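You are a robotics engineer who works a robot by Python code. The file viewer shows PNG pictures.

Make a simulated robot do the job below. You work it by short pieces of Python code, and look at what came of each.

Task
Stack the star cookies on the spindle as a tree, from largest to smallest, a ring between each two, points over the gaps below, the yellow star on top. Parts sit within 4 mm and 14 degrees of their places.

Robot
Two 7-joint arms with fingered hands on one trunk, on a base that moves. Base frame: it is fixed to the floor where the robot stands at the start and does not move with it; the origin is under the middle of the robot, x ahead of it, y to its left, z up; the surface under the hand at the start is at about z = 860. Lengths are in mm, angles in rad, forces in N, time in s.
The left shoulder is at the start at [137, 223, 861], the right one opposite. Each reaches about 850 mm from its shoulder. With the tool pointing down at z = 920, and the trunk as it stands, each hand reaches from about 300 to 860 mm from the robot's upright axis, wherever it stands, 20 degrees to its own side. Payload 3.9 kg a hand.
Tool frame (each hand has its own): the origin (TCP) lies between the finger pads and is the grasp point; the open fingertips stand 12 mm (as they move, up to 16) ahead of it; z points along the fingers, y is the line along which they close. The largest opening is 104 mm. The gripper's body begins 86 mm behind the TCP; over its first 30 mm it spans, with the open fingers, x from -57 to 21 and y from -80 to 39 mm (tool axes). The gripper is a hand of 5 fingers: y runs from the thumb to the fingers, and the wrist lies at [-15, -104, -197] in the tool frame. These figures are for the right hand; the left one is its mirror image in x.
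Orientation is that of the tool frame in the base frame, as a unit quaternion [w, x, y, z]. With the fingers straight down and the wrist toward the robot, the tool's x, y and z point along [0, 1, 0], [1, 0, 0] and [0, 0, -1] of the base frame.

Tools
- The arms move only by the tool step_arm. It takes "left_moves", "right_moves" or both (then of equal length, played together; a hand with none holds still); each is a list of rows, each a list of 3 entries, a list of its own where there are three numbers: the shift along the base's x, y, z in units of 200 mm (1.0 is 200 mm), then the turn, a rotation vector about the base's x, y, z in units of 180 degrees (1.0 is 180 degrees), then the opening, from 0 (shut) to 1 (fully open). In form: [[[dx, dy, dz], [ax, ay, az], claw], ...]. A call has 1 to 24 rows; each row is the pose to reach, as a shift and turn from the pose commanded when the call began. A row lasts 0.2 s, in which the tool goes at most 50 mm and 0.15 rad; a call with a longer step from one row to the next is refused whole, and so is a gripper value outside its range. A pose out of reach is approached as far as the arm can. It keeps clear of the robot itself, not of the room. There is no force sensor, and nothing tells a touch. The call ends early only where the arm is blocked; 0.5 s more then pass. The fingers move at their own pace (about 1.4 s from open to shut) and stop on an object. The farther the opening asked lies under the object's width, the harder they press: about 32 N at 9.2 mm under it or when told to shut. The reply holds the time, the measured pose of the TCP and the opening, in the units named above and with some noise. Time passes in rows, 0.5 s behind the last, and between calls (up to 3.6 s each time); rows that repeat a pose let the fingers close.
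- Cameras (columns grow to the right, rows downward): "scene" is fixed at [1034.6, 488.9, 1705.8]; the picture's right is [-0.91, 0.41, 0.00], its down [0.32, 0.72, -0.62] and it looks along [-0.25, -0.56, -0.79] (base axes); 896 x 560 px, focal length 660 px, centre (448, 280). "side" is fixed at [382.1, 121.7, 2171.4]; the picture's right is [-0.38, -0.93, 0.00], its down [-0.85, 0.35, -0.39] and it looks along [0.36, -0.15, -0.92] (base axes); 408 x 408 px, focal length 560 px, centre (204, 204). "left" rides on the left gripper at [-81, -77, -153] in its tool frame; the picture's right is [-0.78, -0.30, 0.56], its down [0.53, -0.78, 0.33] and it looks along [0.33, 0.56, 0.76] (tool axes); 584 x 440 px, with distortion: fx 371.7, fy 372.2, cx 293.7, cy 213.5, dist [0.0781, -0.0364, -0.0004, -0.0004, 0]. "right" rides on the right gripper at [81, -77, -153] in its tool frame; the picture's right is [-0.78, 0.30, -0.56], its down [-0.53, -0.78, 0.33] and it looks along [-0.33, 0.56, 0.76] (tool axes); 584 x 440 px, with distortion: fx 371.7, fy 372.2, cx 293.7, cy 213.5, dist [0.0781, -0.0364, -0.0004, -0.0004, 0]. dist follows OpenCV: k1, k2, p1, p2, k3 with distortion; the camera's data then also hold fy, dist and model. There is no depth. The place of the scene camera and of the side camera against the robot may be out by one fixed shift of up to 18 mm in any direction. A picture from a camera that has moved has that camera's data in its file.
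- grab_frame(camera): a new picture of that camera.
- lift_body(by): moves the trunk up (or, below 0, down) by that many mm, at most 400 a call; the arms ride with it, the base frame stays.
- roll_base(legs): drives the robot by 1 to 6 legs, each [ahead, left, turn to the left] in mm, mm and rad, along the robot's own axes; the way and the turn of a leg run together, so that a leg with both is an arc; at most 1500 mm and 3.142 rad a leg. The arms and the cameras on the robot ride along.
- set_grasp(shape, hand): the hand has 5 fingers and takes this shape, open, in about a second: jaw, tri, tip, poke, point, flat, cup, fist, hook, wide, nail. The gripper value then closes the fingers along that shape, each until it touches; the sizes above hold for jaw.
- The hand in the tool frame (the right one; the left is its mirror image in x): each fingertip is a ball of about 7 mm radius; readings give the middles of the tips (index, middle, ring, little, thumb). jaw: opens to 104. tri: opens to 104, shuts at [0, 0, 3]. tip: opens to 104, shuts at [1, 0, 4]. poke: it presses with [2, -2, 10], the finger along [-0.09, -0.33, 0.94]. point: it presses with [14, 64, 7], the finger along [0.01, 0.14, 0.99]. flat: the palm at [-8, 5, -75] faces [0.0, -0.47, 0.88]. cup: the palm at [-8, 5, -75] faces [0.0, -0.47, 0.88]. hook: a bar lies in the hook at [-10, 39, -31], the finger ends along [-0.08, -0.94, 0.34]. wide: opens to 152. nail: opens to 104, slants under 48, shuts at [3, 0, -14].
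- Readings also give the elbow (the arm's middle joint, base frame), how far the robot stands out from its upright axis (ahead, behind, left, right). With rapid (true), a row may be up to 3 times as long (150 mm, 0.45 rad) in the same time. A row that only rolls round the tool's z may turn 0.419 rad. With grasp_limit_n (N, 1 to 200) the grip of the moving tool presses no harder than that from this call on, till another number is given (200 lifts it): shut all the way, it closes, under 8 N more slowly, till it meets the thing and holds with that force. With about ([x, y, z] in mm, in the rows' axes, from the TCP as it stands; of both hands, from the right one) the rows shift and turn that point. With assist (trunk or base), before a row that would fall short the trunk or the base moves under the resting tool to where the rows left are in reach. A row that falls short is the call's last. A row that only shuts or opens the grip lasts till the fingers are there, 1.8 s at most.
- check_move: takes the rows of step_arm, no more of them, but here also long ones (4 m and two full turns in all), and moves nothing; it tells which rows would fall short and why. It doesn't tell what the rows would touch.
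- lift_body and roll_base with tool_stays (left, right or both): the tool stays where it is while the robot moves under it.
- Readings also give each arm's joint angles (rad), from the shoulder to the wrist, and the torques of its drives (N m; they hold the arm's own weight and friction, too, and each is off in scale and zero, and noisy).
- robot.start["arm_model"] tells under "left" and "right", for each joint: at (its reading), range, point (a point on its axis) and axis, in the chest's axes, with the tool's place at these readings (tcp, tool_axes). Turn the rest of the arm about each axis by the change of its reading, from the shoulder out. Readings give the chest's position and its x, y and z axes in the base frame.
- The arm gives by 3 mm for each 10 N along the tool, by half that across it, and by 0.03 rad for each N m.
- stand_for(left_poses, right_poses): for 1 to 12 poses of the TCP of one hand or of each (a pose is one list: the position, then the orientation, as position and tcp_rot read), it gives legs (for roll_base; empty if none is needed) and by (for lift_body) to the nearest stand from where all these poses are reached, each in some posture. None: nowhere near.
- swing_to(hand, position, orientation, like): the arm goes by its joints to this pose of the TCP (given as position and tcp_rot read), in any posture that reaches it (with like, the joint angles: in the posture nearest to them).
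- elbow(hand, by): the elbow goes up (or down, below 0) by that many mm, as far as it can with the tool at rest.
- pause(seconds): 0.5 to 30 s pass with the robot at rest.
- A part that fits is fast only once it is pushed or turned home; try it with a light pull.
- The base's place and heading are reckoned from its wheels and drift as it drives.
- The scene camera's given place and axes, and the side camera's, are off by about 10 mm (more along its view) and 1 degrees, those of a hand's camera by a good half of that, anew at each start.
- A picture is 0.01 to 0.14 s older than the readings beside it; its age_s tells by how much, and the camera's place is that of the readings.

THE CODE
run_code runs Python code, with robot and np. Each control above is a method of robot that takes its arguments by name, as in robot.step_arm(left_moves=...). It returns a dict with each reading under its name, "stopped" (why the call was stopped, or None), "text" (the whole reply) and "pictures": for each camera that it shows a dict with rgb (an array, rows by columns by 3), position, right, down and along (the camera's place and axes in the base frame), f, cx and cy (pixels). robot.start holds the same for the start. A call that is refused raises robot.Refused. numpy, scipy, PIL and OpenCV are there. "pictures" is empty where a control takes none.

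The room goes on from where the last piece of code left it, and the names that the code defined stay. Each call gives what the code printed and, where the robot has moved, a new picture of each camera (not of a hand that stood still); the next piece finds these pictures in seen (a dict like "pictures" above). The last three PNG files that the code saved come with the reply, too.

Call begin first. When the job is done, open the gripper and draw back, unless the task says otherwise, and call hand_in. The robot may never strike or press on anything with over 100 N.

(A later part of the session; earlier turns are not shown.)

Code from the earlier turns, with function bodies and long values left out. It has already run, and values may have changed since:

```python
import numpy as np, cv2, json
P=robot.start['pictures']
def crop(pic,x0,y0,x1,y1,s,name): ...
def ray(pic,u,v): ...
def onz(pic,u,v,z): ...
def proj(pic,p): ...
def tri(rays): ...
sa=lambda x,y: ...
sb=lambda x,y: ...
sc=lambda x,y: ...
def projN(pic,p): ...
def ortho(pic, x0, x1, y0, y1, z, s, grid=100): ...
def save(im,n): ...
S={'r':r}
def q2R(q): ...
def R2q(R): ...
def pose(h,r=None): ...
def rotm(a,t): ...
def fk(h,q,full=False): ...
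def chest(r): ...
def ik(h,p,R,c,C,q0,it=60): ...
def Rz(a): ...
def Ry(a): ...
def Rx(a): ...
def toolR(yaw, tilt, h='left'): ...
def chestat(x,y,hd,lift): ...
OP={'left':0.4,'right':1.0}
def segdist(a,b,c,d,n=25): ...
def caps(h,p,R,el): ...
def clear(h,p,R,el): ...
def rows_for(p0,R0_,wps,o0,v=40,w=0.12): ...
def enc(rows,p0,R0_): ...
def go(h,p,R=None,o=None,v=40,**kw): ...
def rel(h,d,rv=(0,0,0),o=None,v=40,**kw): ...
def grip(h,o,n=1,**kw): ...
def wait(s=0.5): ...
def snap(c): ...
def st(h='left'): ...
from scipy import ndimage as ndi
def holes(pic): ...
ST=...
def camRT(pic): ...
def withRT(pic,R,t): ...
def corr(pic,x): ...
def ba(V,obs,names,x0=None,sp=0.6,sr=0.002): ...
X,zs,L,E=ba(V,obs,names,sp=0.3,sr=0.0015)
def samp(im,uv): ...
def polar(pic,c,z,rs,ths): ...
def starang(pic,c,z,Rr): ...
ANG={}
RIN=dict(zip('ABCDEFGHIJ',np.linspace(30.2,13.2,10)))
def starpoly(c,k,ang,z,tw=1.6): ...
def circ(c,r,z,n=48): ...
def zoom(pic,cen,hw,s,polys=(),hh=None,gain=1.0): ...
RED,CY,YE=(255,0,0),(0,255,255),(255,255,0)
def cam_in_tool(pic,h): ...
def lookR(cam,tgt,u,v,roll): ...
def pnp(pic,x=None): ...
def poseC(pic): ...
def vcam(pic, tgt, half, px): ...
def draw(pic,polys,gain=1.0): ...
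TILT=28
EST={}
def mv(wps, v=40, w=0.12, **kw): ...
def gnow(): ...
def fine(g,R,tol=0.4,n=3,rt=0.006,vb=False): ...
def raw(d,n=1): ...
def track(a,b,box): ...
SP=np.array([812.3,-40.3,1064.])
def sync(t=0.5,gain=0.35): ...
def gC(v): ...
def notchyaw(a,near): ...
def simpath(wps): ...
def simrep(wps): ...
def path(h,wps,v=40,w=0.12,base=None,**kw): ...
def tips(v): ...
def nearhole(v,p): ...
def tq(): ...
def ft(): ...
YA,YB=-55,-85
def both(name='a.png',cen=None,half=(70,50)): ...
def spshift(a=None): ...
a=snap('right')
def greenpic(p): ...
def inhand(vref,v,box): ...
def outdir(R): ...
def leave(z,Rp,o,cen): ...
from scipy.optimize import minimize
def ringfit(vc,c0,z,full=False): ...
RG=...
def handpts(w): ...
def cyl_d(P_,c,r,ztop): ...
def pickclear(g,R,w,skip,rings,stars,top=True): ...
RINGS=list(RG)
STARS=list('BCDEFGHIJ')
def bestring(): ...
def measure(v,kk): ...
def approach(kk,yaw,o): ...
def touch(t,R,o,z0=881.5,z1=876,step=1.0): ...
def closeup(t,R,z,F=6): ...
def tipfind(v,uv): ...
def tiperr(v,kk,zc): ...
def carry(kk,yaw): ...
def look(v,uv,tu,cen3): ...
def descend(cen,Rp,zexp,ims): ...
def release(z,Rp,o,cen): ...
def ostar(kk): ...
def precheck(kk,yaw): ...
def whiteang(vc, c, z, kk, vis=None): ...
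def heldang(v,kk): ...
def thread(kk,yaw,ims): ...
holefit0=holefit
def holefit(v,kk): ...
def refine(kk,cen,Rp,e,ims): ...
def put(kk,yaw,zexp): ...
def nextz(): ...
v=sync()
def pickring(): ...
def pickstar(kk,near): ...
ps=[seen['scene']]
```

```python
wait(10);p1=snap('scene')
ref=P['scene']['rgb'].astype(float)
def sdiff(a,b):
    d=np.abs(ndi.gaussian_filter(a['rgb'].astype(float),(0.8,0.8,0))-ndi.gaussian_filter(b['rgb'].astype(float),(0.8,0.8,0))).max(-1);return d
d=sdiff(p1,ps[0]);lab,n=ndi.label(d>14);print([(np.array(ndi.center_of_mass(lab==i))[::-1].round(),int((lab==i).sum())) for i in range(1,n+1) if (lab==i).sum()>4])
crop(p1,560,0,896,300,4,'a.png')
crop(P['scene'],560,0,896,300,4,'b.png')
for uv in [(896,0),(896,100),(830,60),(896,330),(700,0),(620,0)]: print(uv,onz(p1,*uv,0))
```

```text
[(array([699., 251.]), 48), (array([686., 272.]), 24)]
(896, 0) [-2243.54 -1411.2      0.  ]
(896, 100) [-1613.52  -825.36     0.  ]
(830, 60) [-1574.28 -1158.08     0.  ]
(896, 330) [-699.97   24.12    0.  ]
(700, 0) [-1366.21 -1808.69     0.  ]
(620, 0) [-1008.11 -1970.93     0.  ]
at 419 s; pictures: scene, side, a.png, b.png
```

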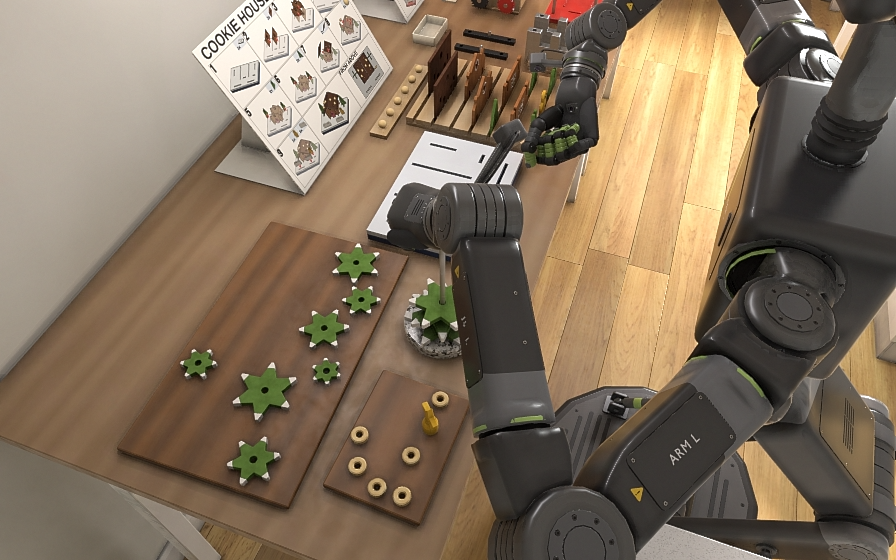

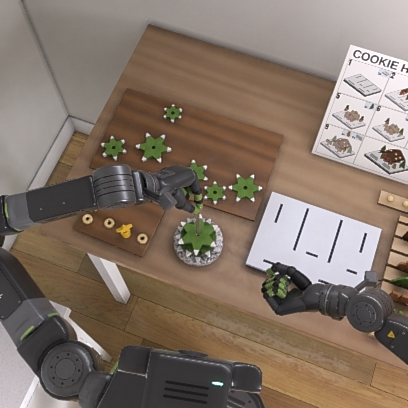

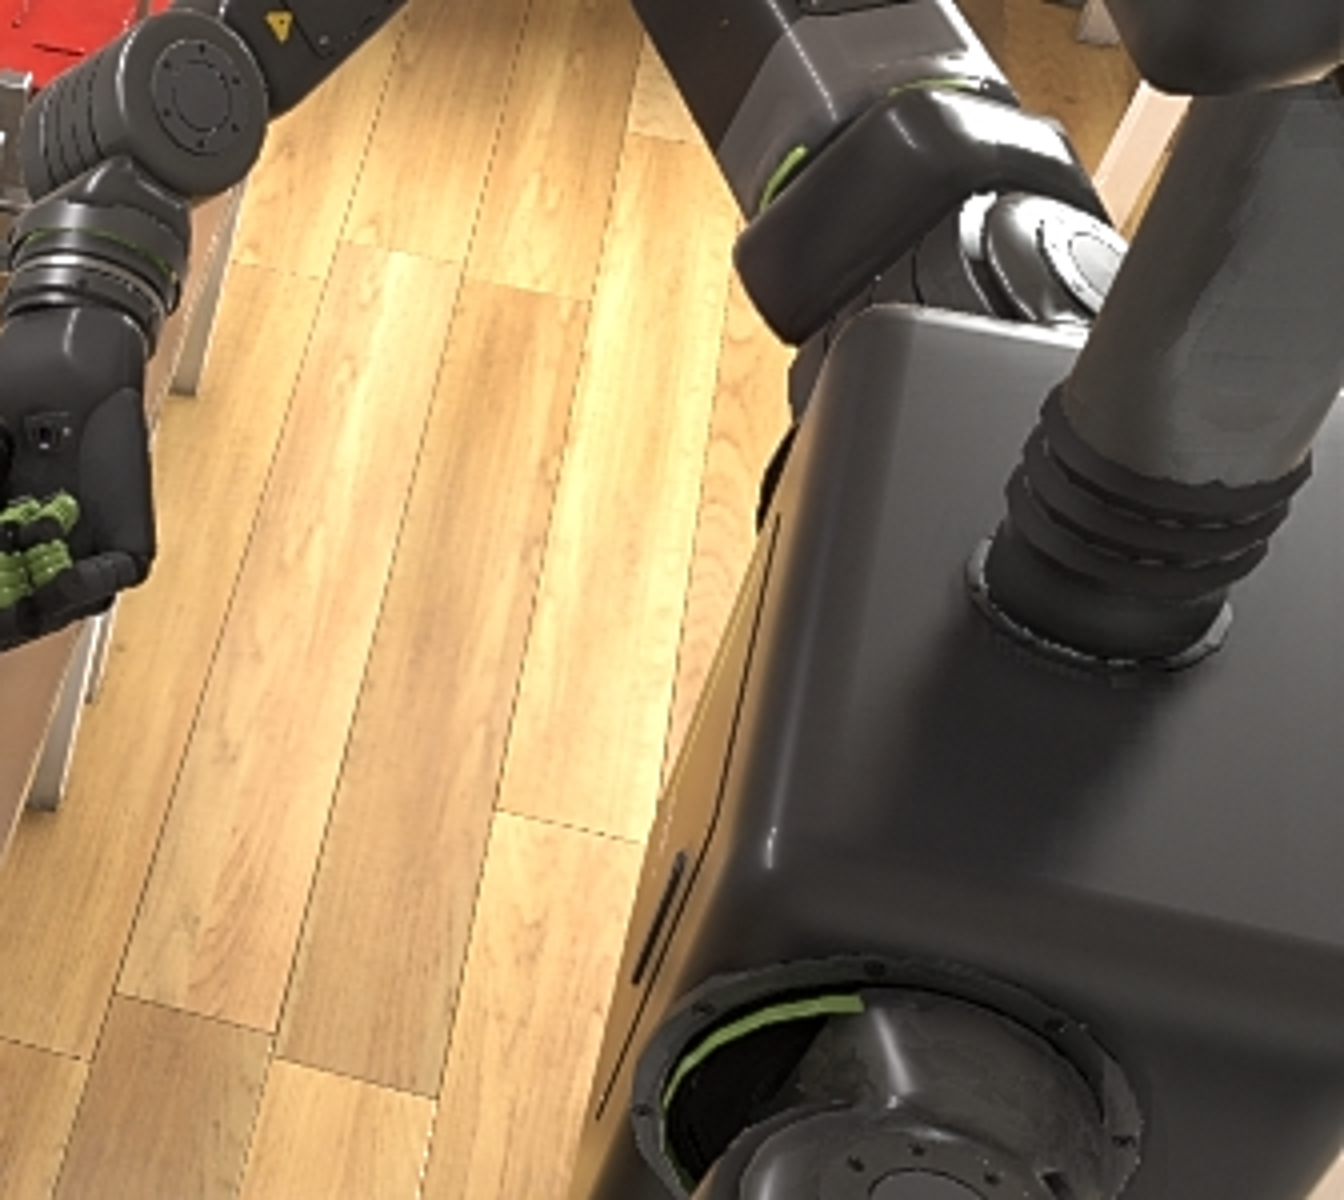

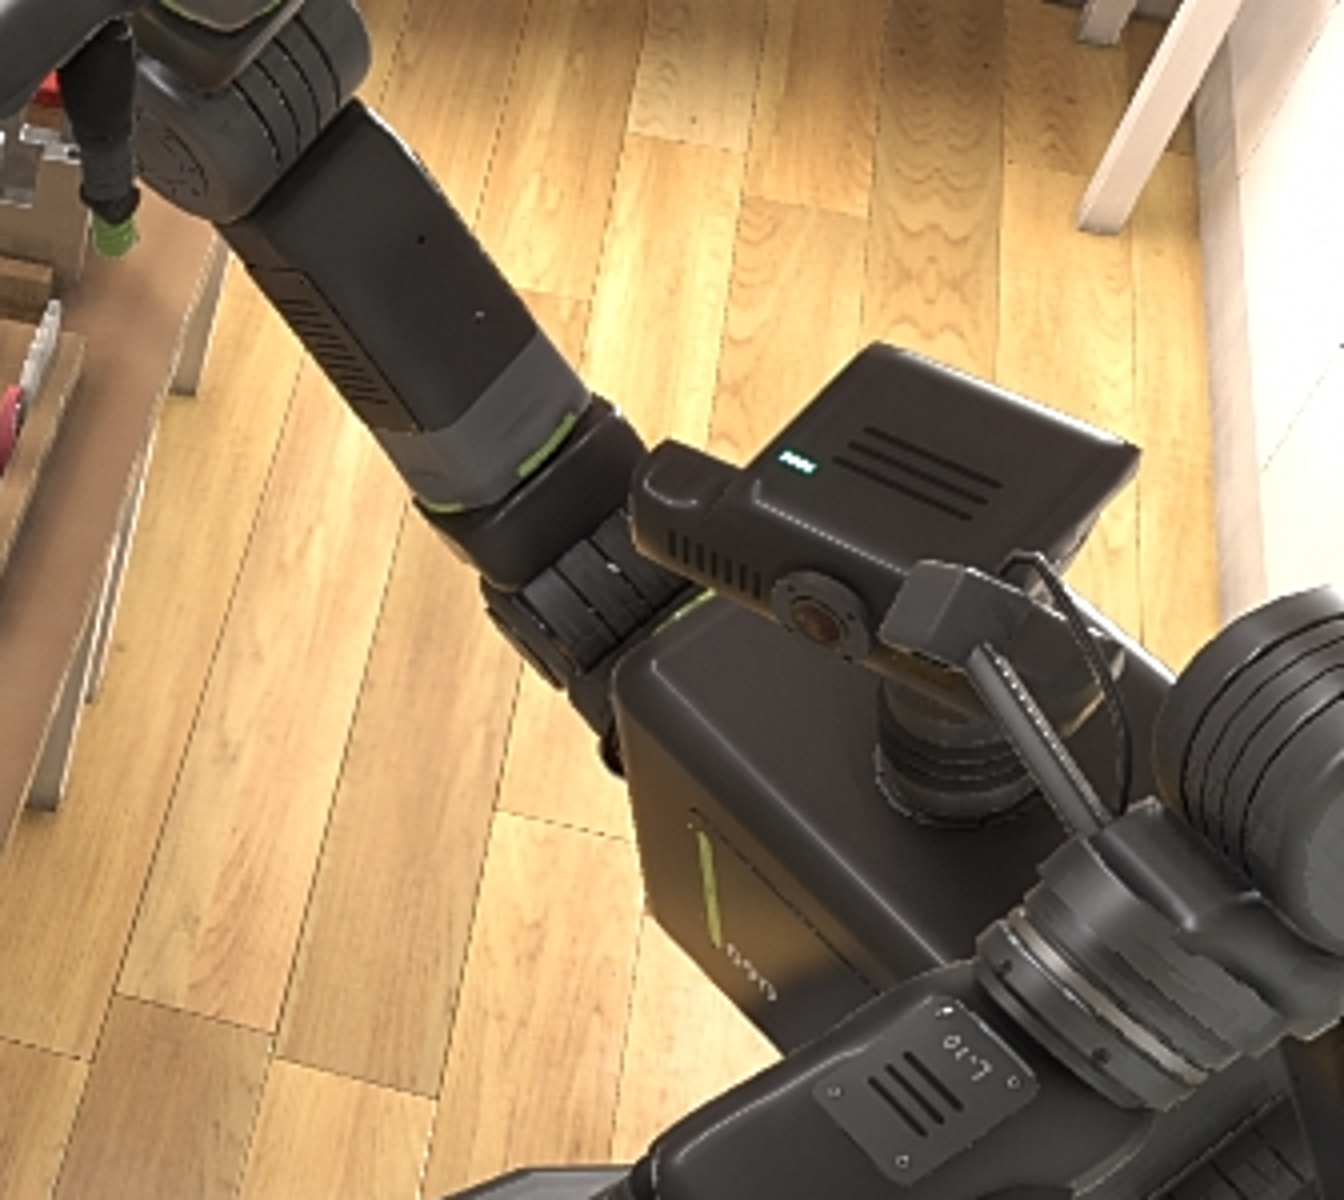

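```python
handpts_tip=handpts
def handpts_tri(w):
    ch=[[((-8.5,w,3.5),7.5),((-9,w+9,-17),8.5),((-9,w+15,-42),10),((-3,22,-85),13)],
        [((9,w,3.5),7.5),((10,w+9,-17),8.5),((11,w+17,-42),10),((15,24,-85),13)],
        [((0,-w,3.5),8),((0,-w-9,-22),11),((0,-w-10,-52),13),((-3,-45,-100),22)],
        [((25,-7,-55),8),((27,-2,-40),9),((31,22,-38),10),((34,22,-80),12)],
        [((37,-8,-62),8),((42,0,-48),9),((48,18,-46),10),((48,18,-85),12),((40,-40,-105),18)]]
    out=[]
    for c_ in ch:
        for (a,ra),(b,rb) in zip(c_[:-1],c_[1:]):
            for t in np.linspace(0,1,8): out.append([*(np.array(a)*(1-t)+np.array(b)*t+[-1.4,0,1]),ra*(1-t)+rb*t])
    return np.array(out)
handpts=handpts_tri
print('   ',list(range(-135,16,15)))
for kk in RINGS: print(kk,[pickclear([*RG[kk],878],toolR(y,0),24,kk,RINGS,STARS) for y in range(-135,16,15)])
c,C=chest(S['r']);q0=np.array(S['r']['left_joint angles'])
for nm,g in [('r4',[*RG['r4'],878]),('r9',[*RG['r9'],878]),('r2',[*RG['r2'],878]),('top',[*SP[:2],1105]),('low',[*SP[:2],1010])]:
    print(nm,[(y,round(ik('left',np.array(g,float),toolR(y,0),c,C,q0,30)[2],2)) for y in range(-135,16,15)])
mv([([*SP[:2],1115],EST['left'][1],0.4),([900,30,1115],toolR(-65,0),0.4)]);S['r']=robot.set_grasp(shape='tri',hand='left');grip('left',0.34);v=sync();st();print(S['r']['left_fingertips'])
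```

```text
[-135, -120, -105, -90, -75, -60, -45, -30, -15, 0, 15]
r2 [('top', -11), ('top', -5), ('top', 1), ('top', 0), ('top', -6), ('top', -8), ('top', -9), ('top', -10), ('top', -10), ('top', -8), ('top', -9)]
r4 [('r7', 4), ('r7', 0), ('r7', 1), ('r7', 4), ('r7', 9), ('r7', 16), ('r7', 22), ('r7', 27), ('r7', 20), ('r7', 13), ('r7', 7)]
r6 [('top', -7), ('top', -2), ('top', 5), ('top', 13), ('top', 20), ('top', 27), ('top', 22), ('top', 13), ('top', 5), ('top', -4), ('top', -8)]
r7 [('r4', -1), ('r4', 0), ('r4', 0), ('r4', -1), ('r8', -3), ('r8', -3), ('r8', 1), ('r8', 7), ('r8', 13), ('r8', 19), ('r4', 15)]
r8 [('r7', 9), ('r7', 2), ('r7', -3), ('r7', -5), ('r7', -3), ('r9', -6), ('r9', -8), ('r9', -7), ('r9', -2), ('r9', 4), ('r9', 10)]
r9 [('r6', 9), ('r6', 10), ('r8', 4), ('r8', -3), ('r8', -8), ('r8', -8), ('r8', -6), ('r8', -8), ('r8', -8), ('r8', -4), ('r8', 2)]
r4 [(-135, np.float64(0.6)), (-120, np.float64(0.8)), (-105, np.float64(0.89)), (-90, np.float64(0.8)), (-75, np.float64(0.68)), (-60, np.float64(0.59)), (-45, np.float64(0.51)), (-30, np.float64(0.47)), (-15, np.float64(0.46)), (0, np.float64(0.48)), (15, np.float64(0.35))]
r9 [(-135, np.float64(0.65)), (-120, np.float64(0.67)), (-105, np.float64(0.72)), (-90, np.float64(0.65)), (-75, np.float64(0.54)), (-60, np.float64(0.44)), (-45, np.float64(0.35)), (-30, np.float64(0.29)), (-15, np.float64(0.25)), (0, np.float64(0.25)), (15, np.float64(0.28))]
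r2 [(-135, np.float64(0.64)), (-120, np.float64(0.54)), (-105, np.float64(0.44)), (-90, np.float64(0.33)), (-75, np.float64(0.24)), (-60, np.float64(0.17)), (-45, np.float64(0.11)), (-30, np.float64(0.09)), (-15, np.float64(0.1)), (0, np.float64(0.15)), (15, np.float64(0.19))]
top [(-135, np.float64(0.52)), (-120, np.float64(0.62)), (-105, np.float64(0.58)), (-90, np.float64(0.49)), (-75, np.float64(0.42)), (-60, np.float64(0.38)), (-45, np.float64(0.37)), (-30, np.float64(0.39)), (-15, np.float64(0.35)), (0, np.float64(0.31)), (15, np.float64(0.27))]
low [(-135, np.float64(0.68)), (-120, np.float64(0.58)), (-105, np.float64(0.47)), (-90, np.float64(0.38)), (-75, np.float64(0.31)), (-60, np.float64(0.26)), (-45, np.float64(0.25)), (-30, np.float64(0.27)), (-15, np.float64(0.33)), (0, np.float64(0.34)), (15, np.float64(0.32))]
left [ 902.1   29.3 1119.3] w 33.6 q [ 1.8   1.21 -1.2   2.03  1.54 -1.46  0.53] el [890.4, 400.6, 1185.1] chest [395.2, 169.0, 1154.2] {'fore': 255, 'wrist': 178, 'cam': 202, 'hand': 120}
[[-9.4, 25.1, 3.8], [9.6, 25.5, 3.8], [25.6, -7.9, -55.6], [36.6, -8.1, -61.6], [-0.1, -24.0, 2.5]]
at 424 s; pictures: scene, left, side
```

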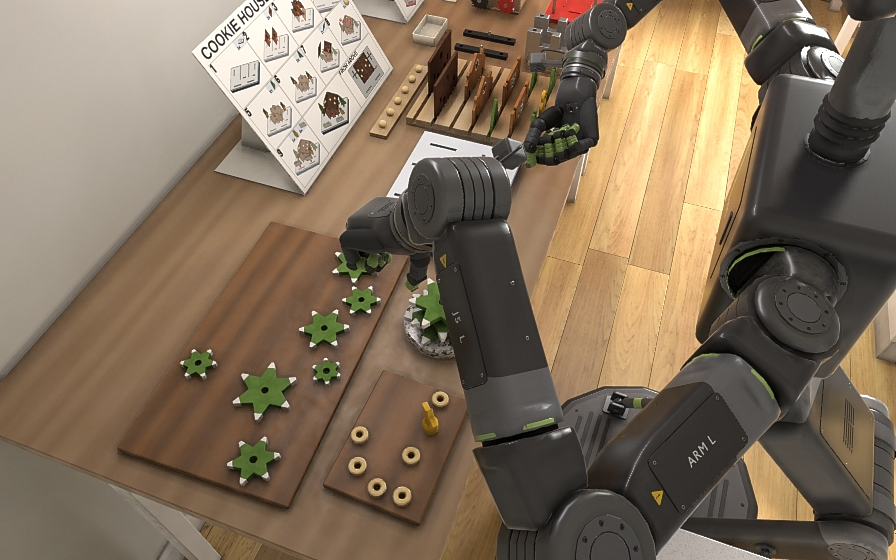

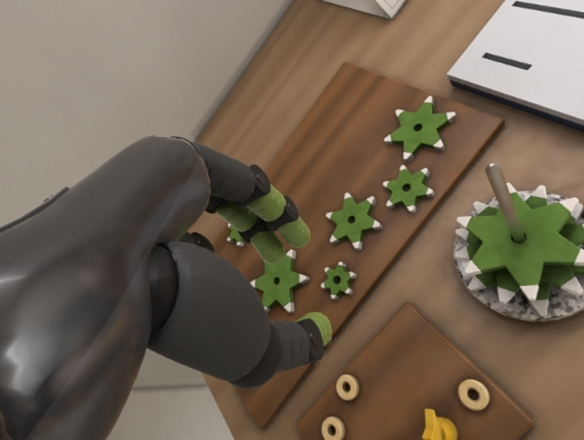

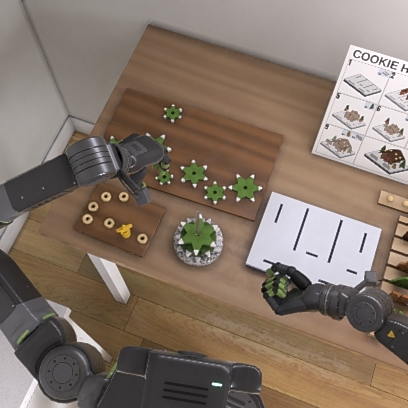

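```python
def approach(kk,yaw,o,tilt=None):
    R=toolR(yaw,TILT if tilt is None else tilt);c_=np.array(RG[kk] if kk in RG else ST[kk]);g=gnow()
    w=[]
    if g[2]<975:w.append(([g[0],g[1],980],EST['left'][1],OP['left']))
    mv(w+[([*c_,985],R,o),([*c_,900],R,o,20)]);v=sync();m=measure(v,kk)
    t1=gnow()[:2]+m-gC(v)[:2] if m is not None else c_
    if np.linalg.norm(t1-c_)>6: raise RuntimeError('target off %s'%(t1-c_))
    mv([([*t1,888],R,o)],v=6);v=sync();m2=measure(v,kk)
    t2=gnow()[:2]+m2-gC(v)[:2] if m2 is not None else t1
    t=(t1+t2)/2;print(kk,'aim',t1-c_,t2-c_,'elbow',S['r']['left_elbow']);return t,R
def fingerboxes(v):
    vc=corr(v,X);a,b=[proj(vc,p) for p in tips(v)]
    return (int(a[0]-26),int(a[1]-34),int(a[0]-2),int(a[1]-6)),(int(b[0]-24),int(b[1]-16),int(b[0]+10),int(b[1]+14))
def touch(t,R,o,z0=881.5,z1=875.5,step=0.8):
    mv([([*t,z0+1.5],R,o)],v=3);v0=sync(gain=0);t0=tq();z=z0-0.7;bi,bt=fingerboxes(v0)
    while True:
        mv([([*t,z],R,o)],v=3);v=sync(0,gain=0);d=t0-tq();si=track(v0,v,bi);s2=track(v0,v,bt)
        print('  z %.1f'%z,'stated',gC(v)[2].round(1),'dtq',d[[0,2,5]],'index',si,'thumb',s2)
        if d[5]>0.2 or (d[0]>1.2 and d[2]>0.6) or max(np.linalg.norm(si),np.linalg.norm(s2))>0.7 or z<=z1: return z
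        z-=step
def creep(kk,n=3,dt=2.0):
    v0=S['v'];out=[]
    for i in range(n):
        v=sync(dt,gain=0);f=ft();out.append(holefit(v,kk)[2]);print('  hold',out[-1],'w',S['r']['left_width'],'gap',round(f[0,1]-f[1,1],1))
    return v,np.linalg.norm(out[-1]-out[0])
kk='r4';t,R=approach(kk,-50,0.34,0);z=touch(t,R,0.34);vt=S['v']
grip('left',0.0,grasp_limit_n=3);va=sync(1.0,gain=0);print(S['r']['left_width'],S['r']['left_fingertips'])
mv([([*t,z+4],R,0,2),([*t,z+10],R,0,4)]);vb=sync(gain=0);vc_,d=creep(kk,4,3.0)
save(np.hstack([zoom(x,(300,285),55,4) for x in (vt,va,vb,vc_)]),'a.png')
```

```text
r4 aim [0.8  0.22] [ 0.68 -0.28] elbow [857.9, 466.4, 1136.6]
  z 880.8 stated 882.2 dtq [0.38 0.39 0.03] index [-0.07  0.03] thumb [-0.06  0.15]
  z 880.0 stated 880.7 dtq [ 0.37 -0.08 -0.1 ] index [-0.03 -0.01] thumb [-0.03  0.26]
  z 879.2 stated 880.3 dtq [ 0.5   0.11 -0.06] index [-0.05  0.05] thumb [-0.02  0.28]
  z 878.4 stated 878.2 dtq [ 0.15  0.03 -0.02] index [-0.03  0.03] thumb [-0.02  0.31]
  z 877.6 stated 879.0 dtq [ 0.49 -0.11  0.04] index [-0.02  0.02] thumb [-0.    0.32]
  z 876.8 stated 877.7 dtq [0.45 0.79 0.08] index [-0.05  0.04] thumb [-0.2   0.91]
12.3 [[-9.8, 10.6, 5.4], [8.8, 14.0, 4.1], [25.2, -6.0, -60.5], [36.0, -7.0, -65.6], [-0.2, -18.7, 4.1]]
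  hold [299.71 286.45] w 13.1 gap 29.5
  hold [299.76 286.36] w 11.4 gap 30.6
  hold [300.14 286.3 ] w 10.0 gap 29.9
  hold [300.16 286.38] w 10.8 gap 29.5
at 449 s; pictures: scene, left, side, a.png
```

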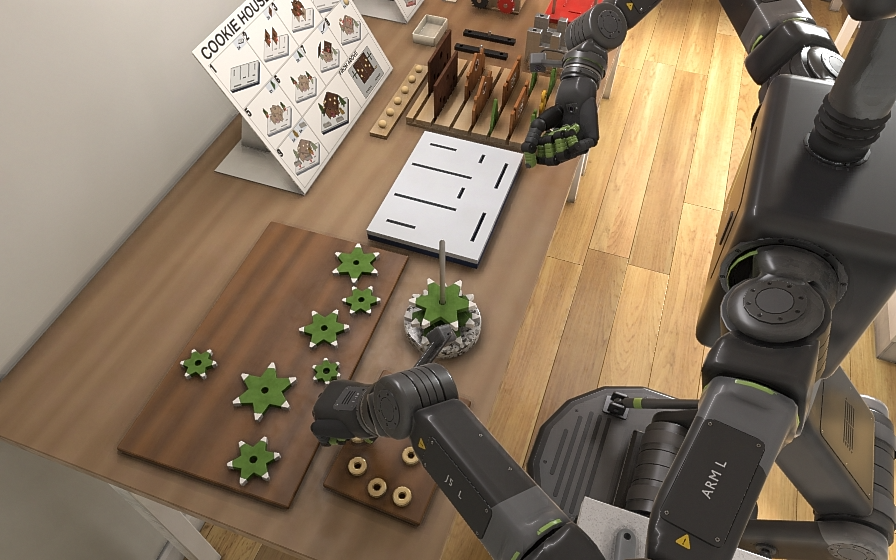

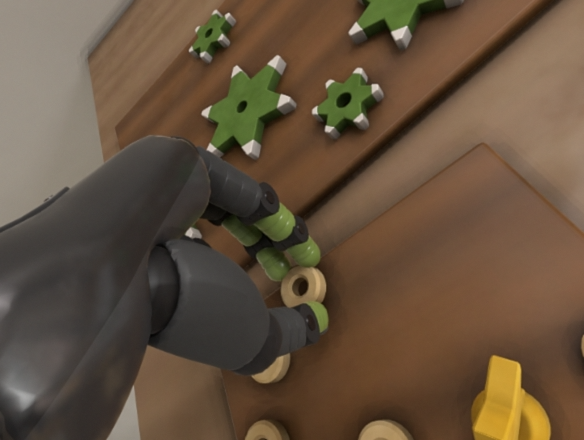

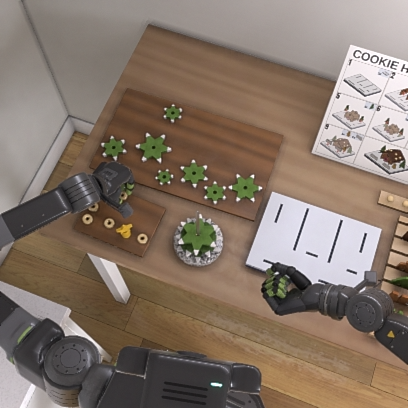

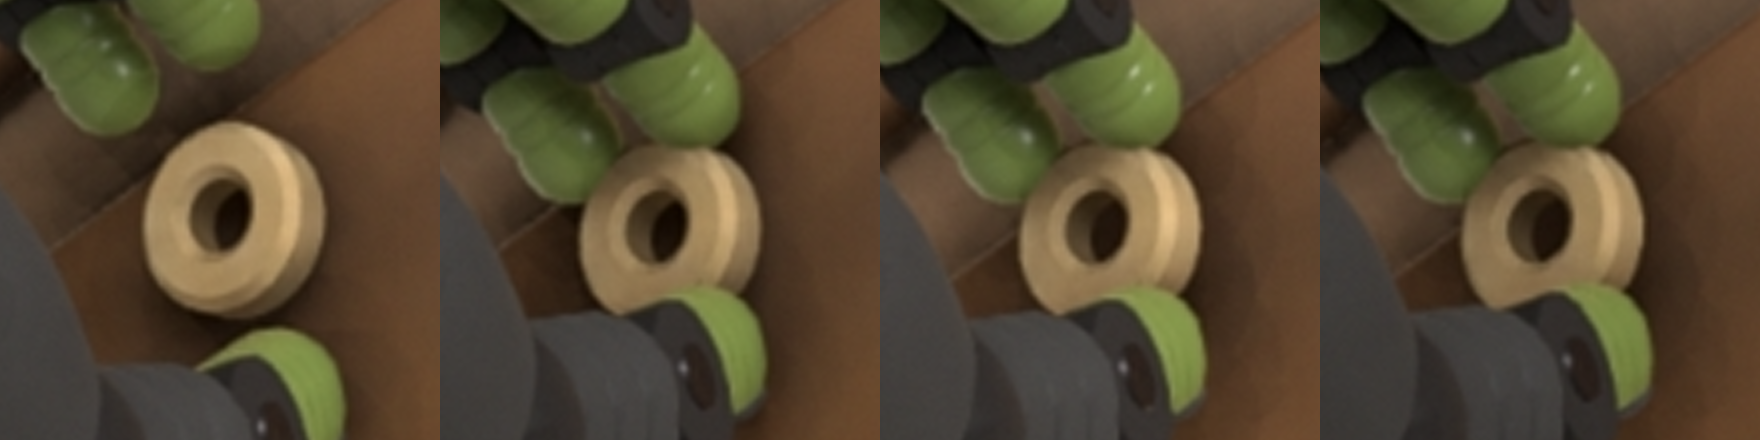

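```python
pn=np.array([962.,95.])
mv([([*pn,z+10],R,0,8),([*pn,z+1.0],R,0,3)]);sync(gain=0);grip('left',0.36);v1=sync(gain=0)
mv([([*pn,z+35],R,0.36,8)]);v=sync();RG['r4']=tuple(pn);m=measure(v,'r4');print(m);RG['r4']=tuple(m)
S['r']=robot.set_grasp(shape='nail',hand='left');grip('left',0.34);v2=sync();print(S['r']['left_width'],S['r']['left_fingertips'],gC(v2))
save(np.hstack([zoom(x,(300,285),90,3) for x in (v1,v,v2)]),'a.png')
```

```text
[962.86  97.32]
35.6 [[-1.5, 25.1, -14.1], [8.1, -4.0, -47.1], [24.3, -7.7, -55.2], [35.5, -8.3, -60.9], [-2.0, -24.9, -15.1]] [959.5   95.14 911.7 ]
at 459 s; pictures: scene, left, side, a.png
```

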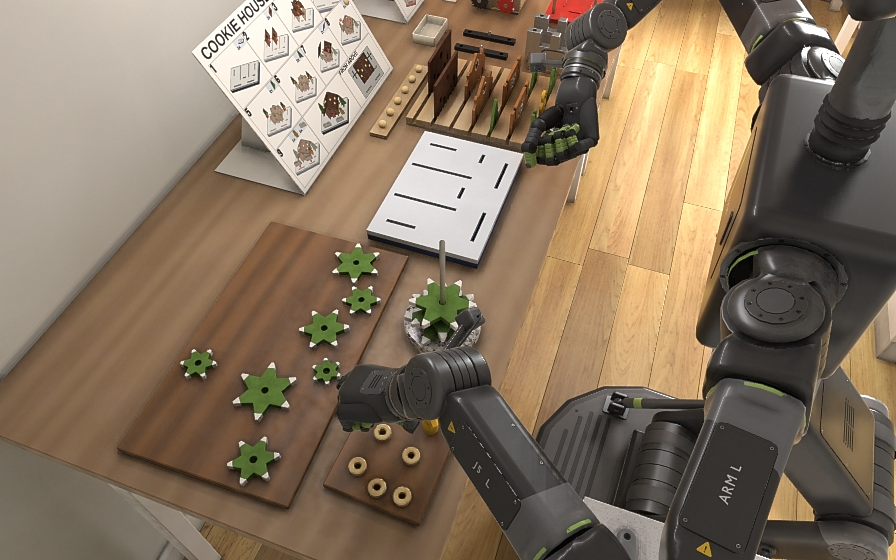

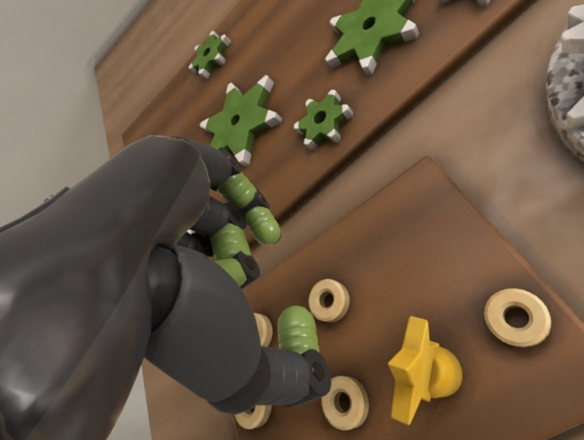

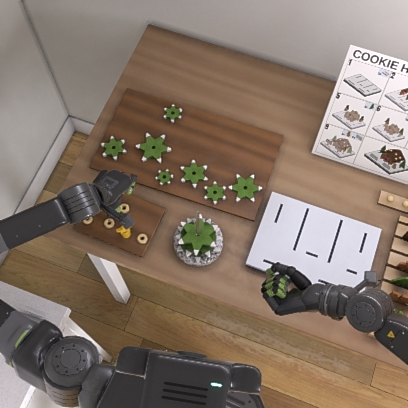

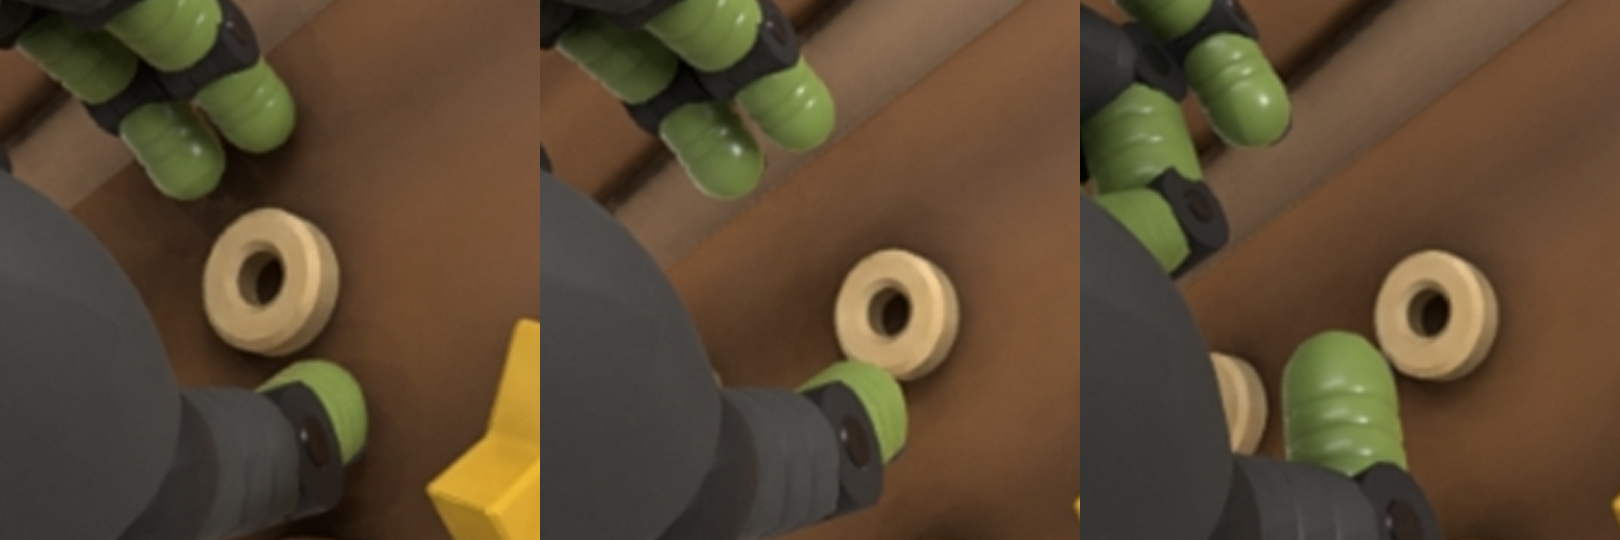

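```python
R=toolR(-48,0);g=np.array([850,-75,1085.])
mv([([*pn,1000],EST['left'][1],0.34),([900,30,1110],R,0.34),(g,R,0.34)]);ims=[]
for sh in ('nail','tri','tip'):
    S['r']=robot.set_grasp(shape=sh,hand='left');grip('left',0.3);grip('left',0.23);v=sync();a=snap('right');print(sh,S['r']['left_width'],S['r']['left_fingertips'])
    ims.append(draw(vcam(a,gC(v)+[0,0,18],(75,35),7),[(gC(v),RED)],1.3))
save(np.vstack(ims),'a.png')
```

```text
nail 24.9 [[-2.1, 20.2, -14.8], [9.3, -3.7, -47.3], [26.3, -6.6, -54.6], [35.8, -7.9, -63.0], [-1.7, -19.3, -14.8]]
tri 25.3 [[-8.6, 18.8, 3.6], [8.7, 19.7, 3.4], [24.6, -7.3, -54.5], [36.0, -8.2, -61.4], [-0.1, -20.1, 2.2]]
tip 24.0 [[-0.2, 19.1, 3.7], [8.8, -3.4, -47.4], [24.6, -7.3, -54.5], [36.0, -8.2, -61.4], [0.2, -20.0, 2.9]]
at 476 s; pictures: scene, left, side, a.png
```

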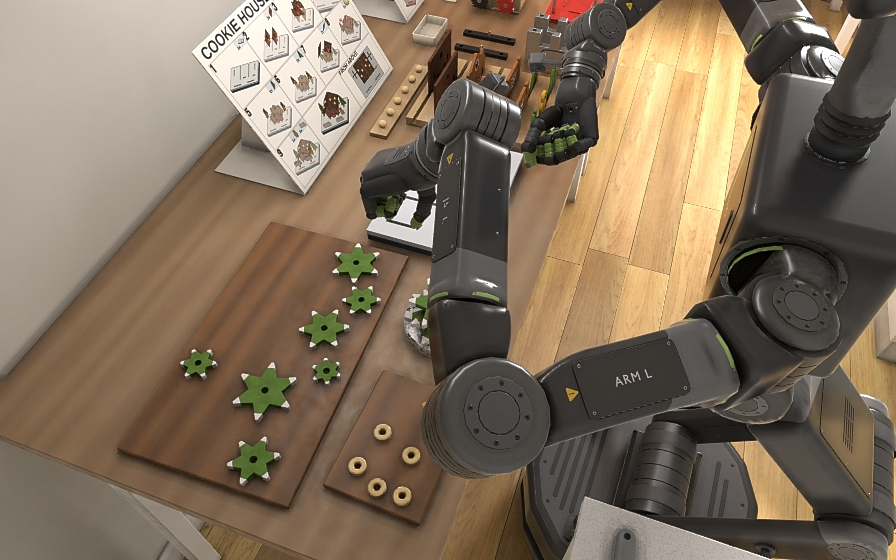

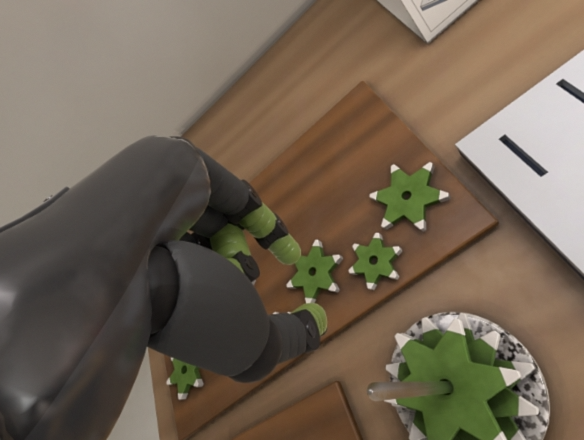

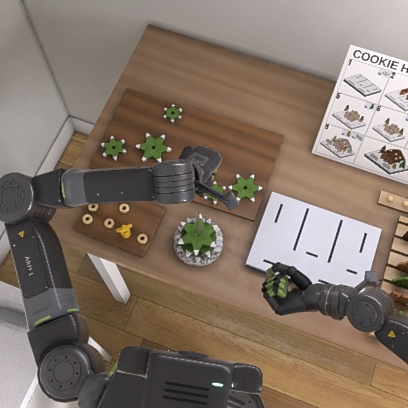

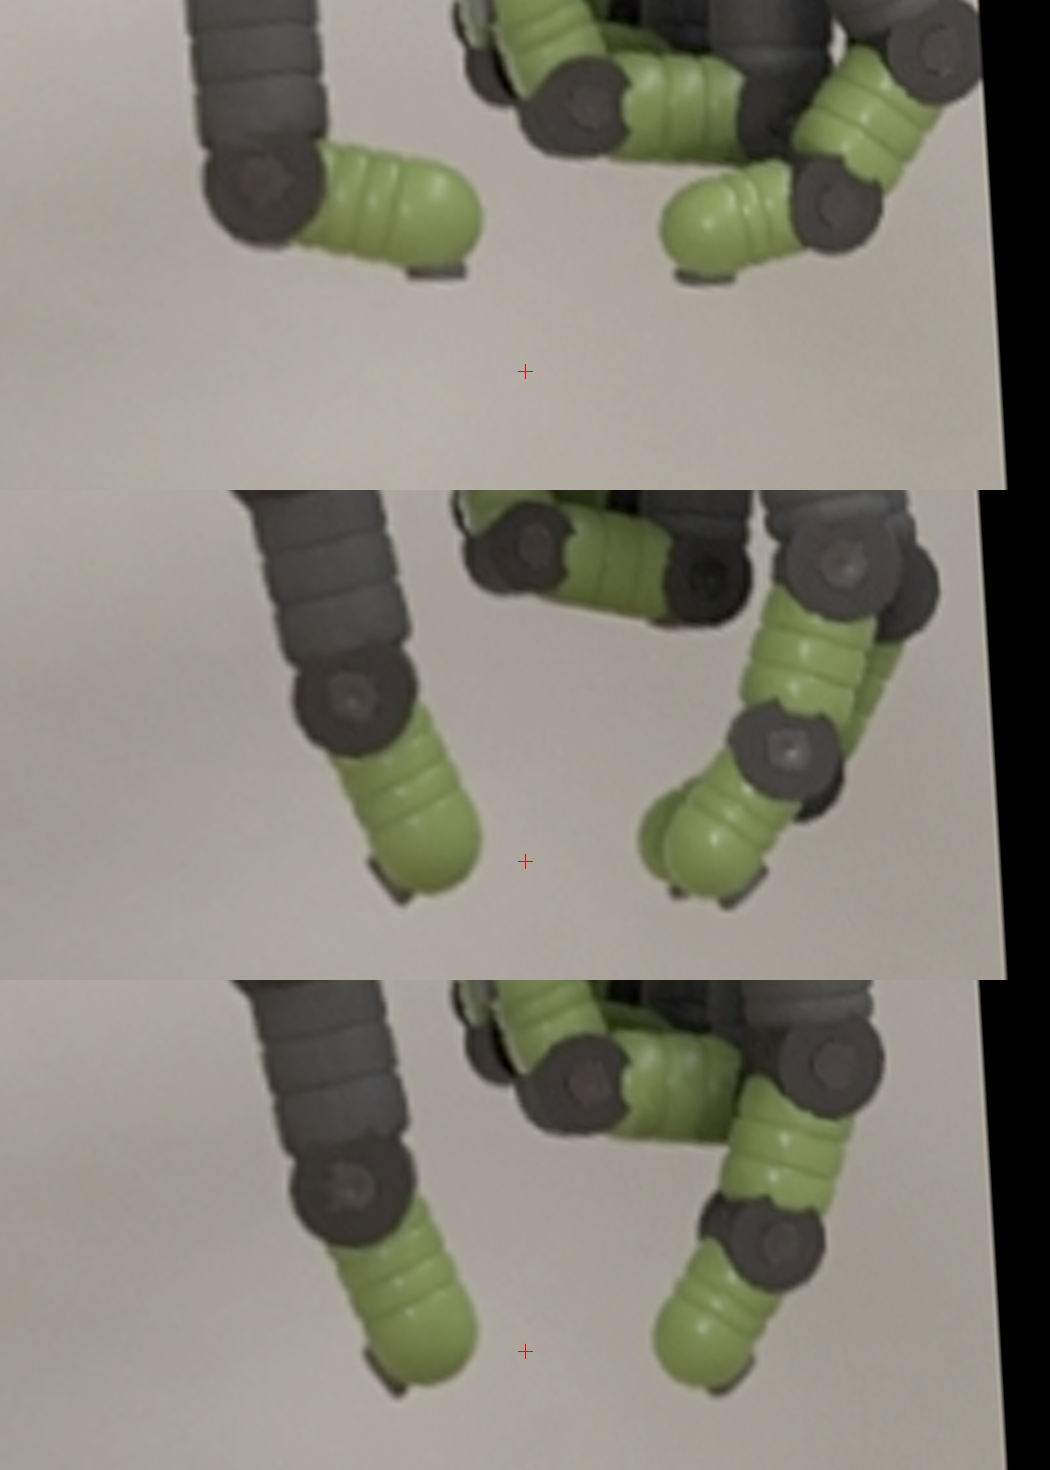

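```python
handpts=handpts_tip
PED='r4'
def bestring(tilt=0,excl=('r2',)):
    best=None
    for kk in RINGS:
        if kk==PED or kk in excl: continue
        for y in range(-120,-9,5):
            c_=pickclear([*RG[kk],878],toolR(y,tilt),24,kk,RINGS,STARS,top=TOPIN)[1];s=min(c_,16)-0.03*abs(y+65)
            if best is None or s>best[0]: best=(s,kk,y,c_)
    return best[1:]
TOPIN=True
def hop(kk,yaw,tilt=0,dest=None,zd=None,yawd=-65):
    t,R=approach(kk,yaw,0.34,tilt);z=touch(t,R,0.34)
    grip('left',0.0,grasp_limit_n=2.5);va=sync(0.5,gain=0)
    mv([([*t,z+4],R,0,2),([*t,z+14],R,0,5)]);vb=sync(0,gain=0);off,q,uv=holefit(vb,kk);print('  lifted',off,round(q,2),uv,S['r']['left_width'])
    if q<0.45: raise RuntimeError('not held')
    Rd=toolR(yawd,tilt);off=(Rd@R.T@np.r_[off,0])[:2];d=np.array(RG[PED] if dest is None else dest)-off
    mv([([*d,z+14],Rd,0,15)]);vc_=sync(0,gain=0.2)
    return z,d,Rd,[va,vb,vc_]
kk,yaw,c_=bestring();print(kk,yaw,c_,[pickclear([*RG[PED],887],toolR(y,TILT),24,PED,RINGS,STARS) for y in (-85,-70,-55,-40)])
mv([([900,30,1100],toolR(-55,0),0.34)])
z,d,Rd,vs=hop(kk,yaw)
mv([([*d,z+9.5],Rd,0,2)]);vs.append(sync(0,gain=0));grip('left',0.34);vs.append(sync(gain=0))
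save(np.hstack([zoom(x,(305,290),50,3.5) for x in vs]),'a.png')
```

```text
r7 -10 15 [('r6', 14), ('r6', 12), ('r6', 12), ('r6', 14)]
r7 aim [ 1.39 -0.38] [ 1.65 -0.34] elbow [864.6, 458.4, 1132.8]
  z 880.8 stated 881.3 dtq [ 0.73 -0.7  -0.09] index [-0.01  0.02] thumb [-0.05  0.04]
  z 880.0 stated 877.8 dtq [ 0.33 -0.56  0.11] index [-0.05  0.01] thumb [-0.04  0.11]
  z 879.2 stated 878.3 dtq [-0.1  -0.4  -0.07] index [-0.06  0.07] thumb [-0.03  0.14]
  z 878.4 stated 878.4 dtq [ 0.86 -0.53 -0.04] index [-0.04  0.06] thumb [-0.04  0.12]
  z 877.6 stated 878.1 dtq [1.46 0.14 0.  ] index [-0.07 -0.03] thumb [-0.05  0.11]
  z 876.8 stated 877.9 dtq [2.59 0.87 0.14] index [-0.63 -0.47] thumb [-0.05  0.12]
  lifted [ 0.05 -0.15] 0.7 [301.39 283.48] 16.2
at 495 s; pictures: scene, left, side, a.png
```

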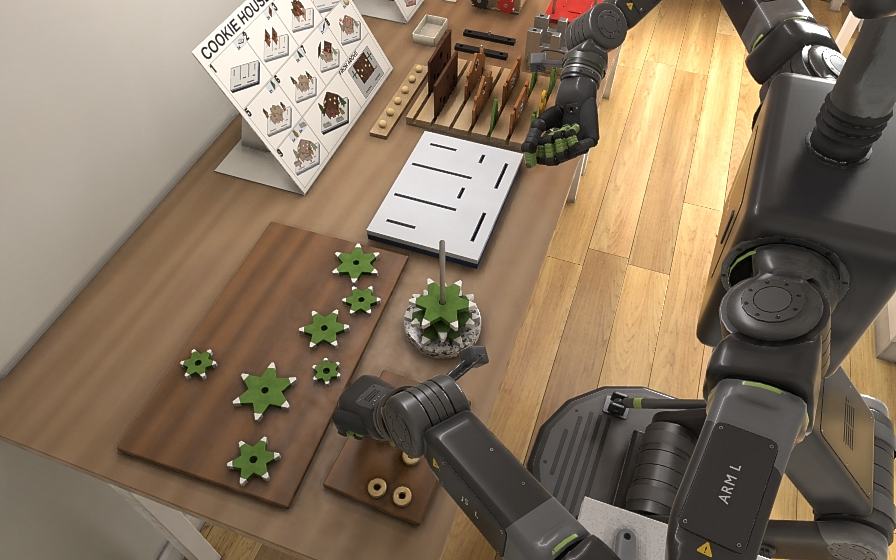

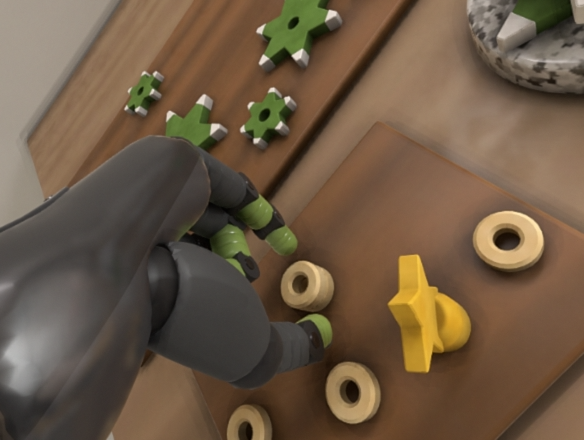

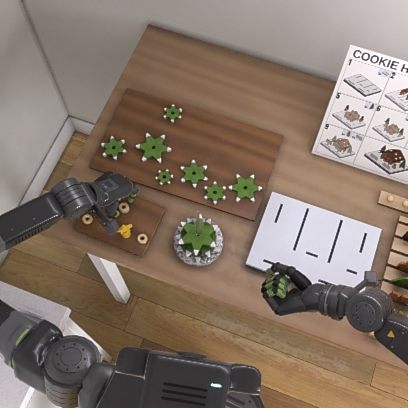

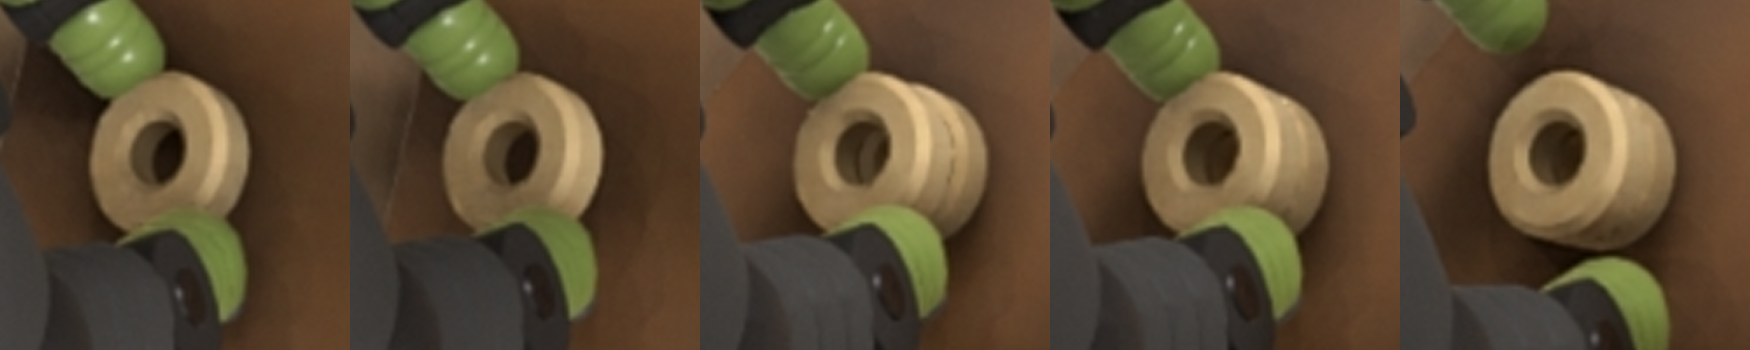

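```python
def regrip(kk,c0,ztop=886.5,yaw=-60,zg=None):
    R=toolR(yaw,TILT);c0=np.array(c0);zg=zg or ztop-3.7
    mv([([*gnow()[:2],ztop+16],EST['left'][1],0.34,5),([*c0,ztop+16],R,0.34)]);ts=[]
    t=c0
    for z in (ztop+16,ztop+6):
        mv([([*t,z],R,0.34)],v=4);v=sync();m,q=ringfit(corr(v,X),c0,ztop)
        if q<50: raise RuntimeError('ring not seen')
        ts.append(gnow()[:2]+m-gC(v)[:2]);t=np.mean(ts,0)
    print('  regrip aim',np.array(ts).ravel()-np.r_[c0,c0])
    mv([([*t,zg],R,0.34)],v=3);v0=sync(0.5,gain=0);m,q=ringfit(corr(v0,X),c0,ztop);lat=(m-gC(v0)[:2])@outdir(R)[:2];print('  lateral',round(lat,2))
    if abs(lat)>1.2: t=t+0.7*lat*outdir(R)[:2];mv([([*t,zg],R,0.34)]);v0=sync(0.5,gain=0)
    grip('left',0.0,grasp_limit_n=4);va=sync(0.5,gain=0)
    mv([([*t,zg+3],R,0,2),([*t,zg+6],R,0,3)]);vb=sync(0.5,gain=0);vc_,dd=creep(kk,3,3.0)
    save(np.hstack([zoom(x,(300,283),50,3.5) for x in (v0,va,vb,vc_)]),'b.png')
    if dd>0.6 or holefit(vc_,kk)[1]<0.45: raise RuntimeError('creeps')
DZ={'ring':3.7}   # top face of a regripped ring stands this far over G
_src=holefit0
def holefit0(v,kk):
    vc=corr(v,X);g=gC(v);z=g[2]+(DZ['ring'] if kk in RG else -1.2);th=np.arange(0,360,6)
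    if kk in RG:
        def sc(c):
            a=polar(vc,c,z,np.array([4.0,4.6,6.6,7.4,9.6,10.3,12.8,13.4]),th)
            f=np.clip((a[...,0]+a[...,1]-2*a[...,2]-45)/45,0,1)*np.clip((a[...,0]-a[...,1])/10,0,1)*np.clip((a[...,0]-90)/40,0,1)
            return -(f[2:6].mean()-0.5*f[:2].mean()-0.5*f[6:].mean())
        best=min((sc(g[:2]+[dx,dy]),dx,dy) for dx in np.arange(-5,5.1,1) for dy in np.arange(-5,5.1,1))
        x0=g[:2]+best[1:];s=minimize(sc,x0,method='Nelder-Mead',options=dict(xatol=0.03,fatol=1e-3,initial_simplex=[x0,x0+[.5,0],x0+[0,.5]]))
        return s.x-g[:2],-s.fun,proj(vc,[*s.x,z])
    return _src(v,kk)
regrip(kk,RG[PED]);RINGS.remove(kk)
```

```text
regrip aim [-0.51 -0.72 -0.12 -0.3 ]
  lateral -0.53
  hold [297.89 276.23] w 20.3 gap 34.4
  hold [297.88 276.23] w 20.3 gap 34.4
  hold [297.97 276.2 ] w 20.3 gap 34.4
at 514 s; pictures: scene, left, side, b.png
```

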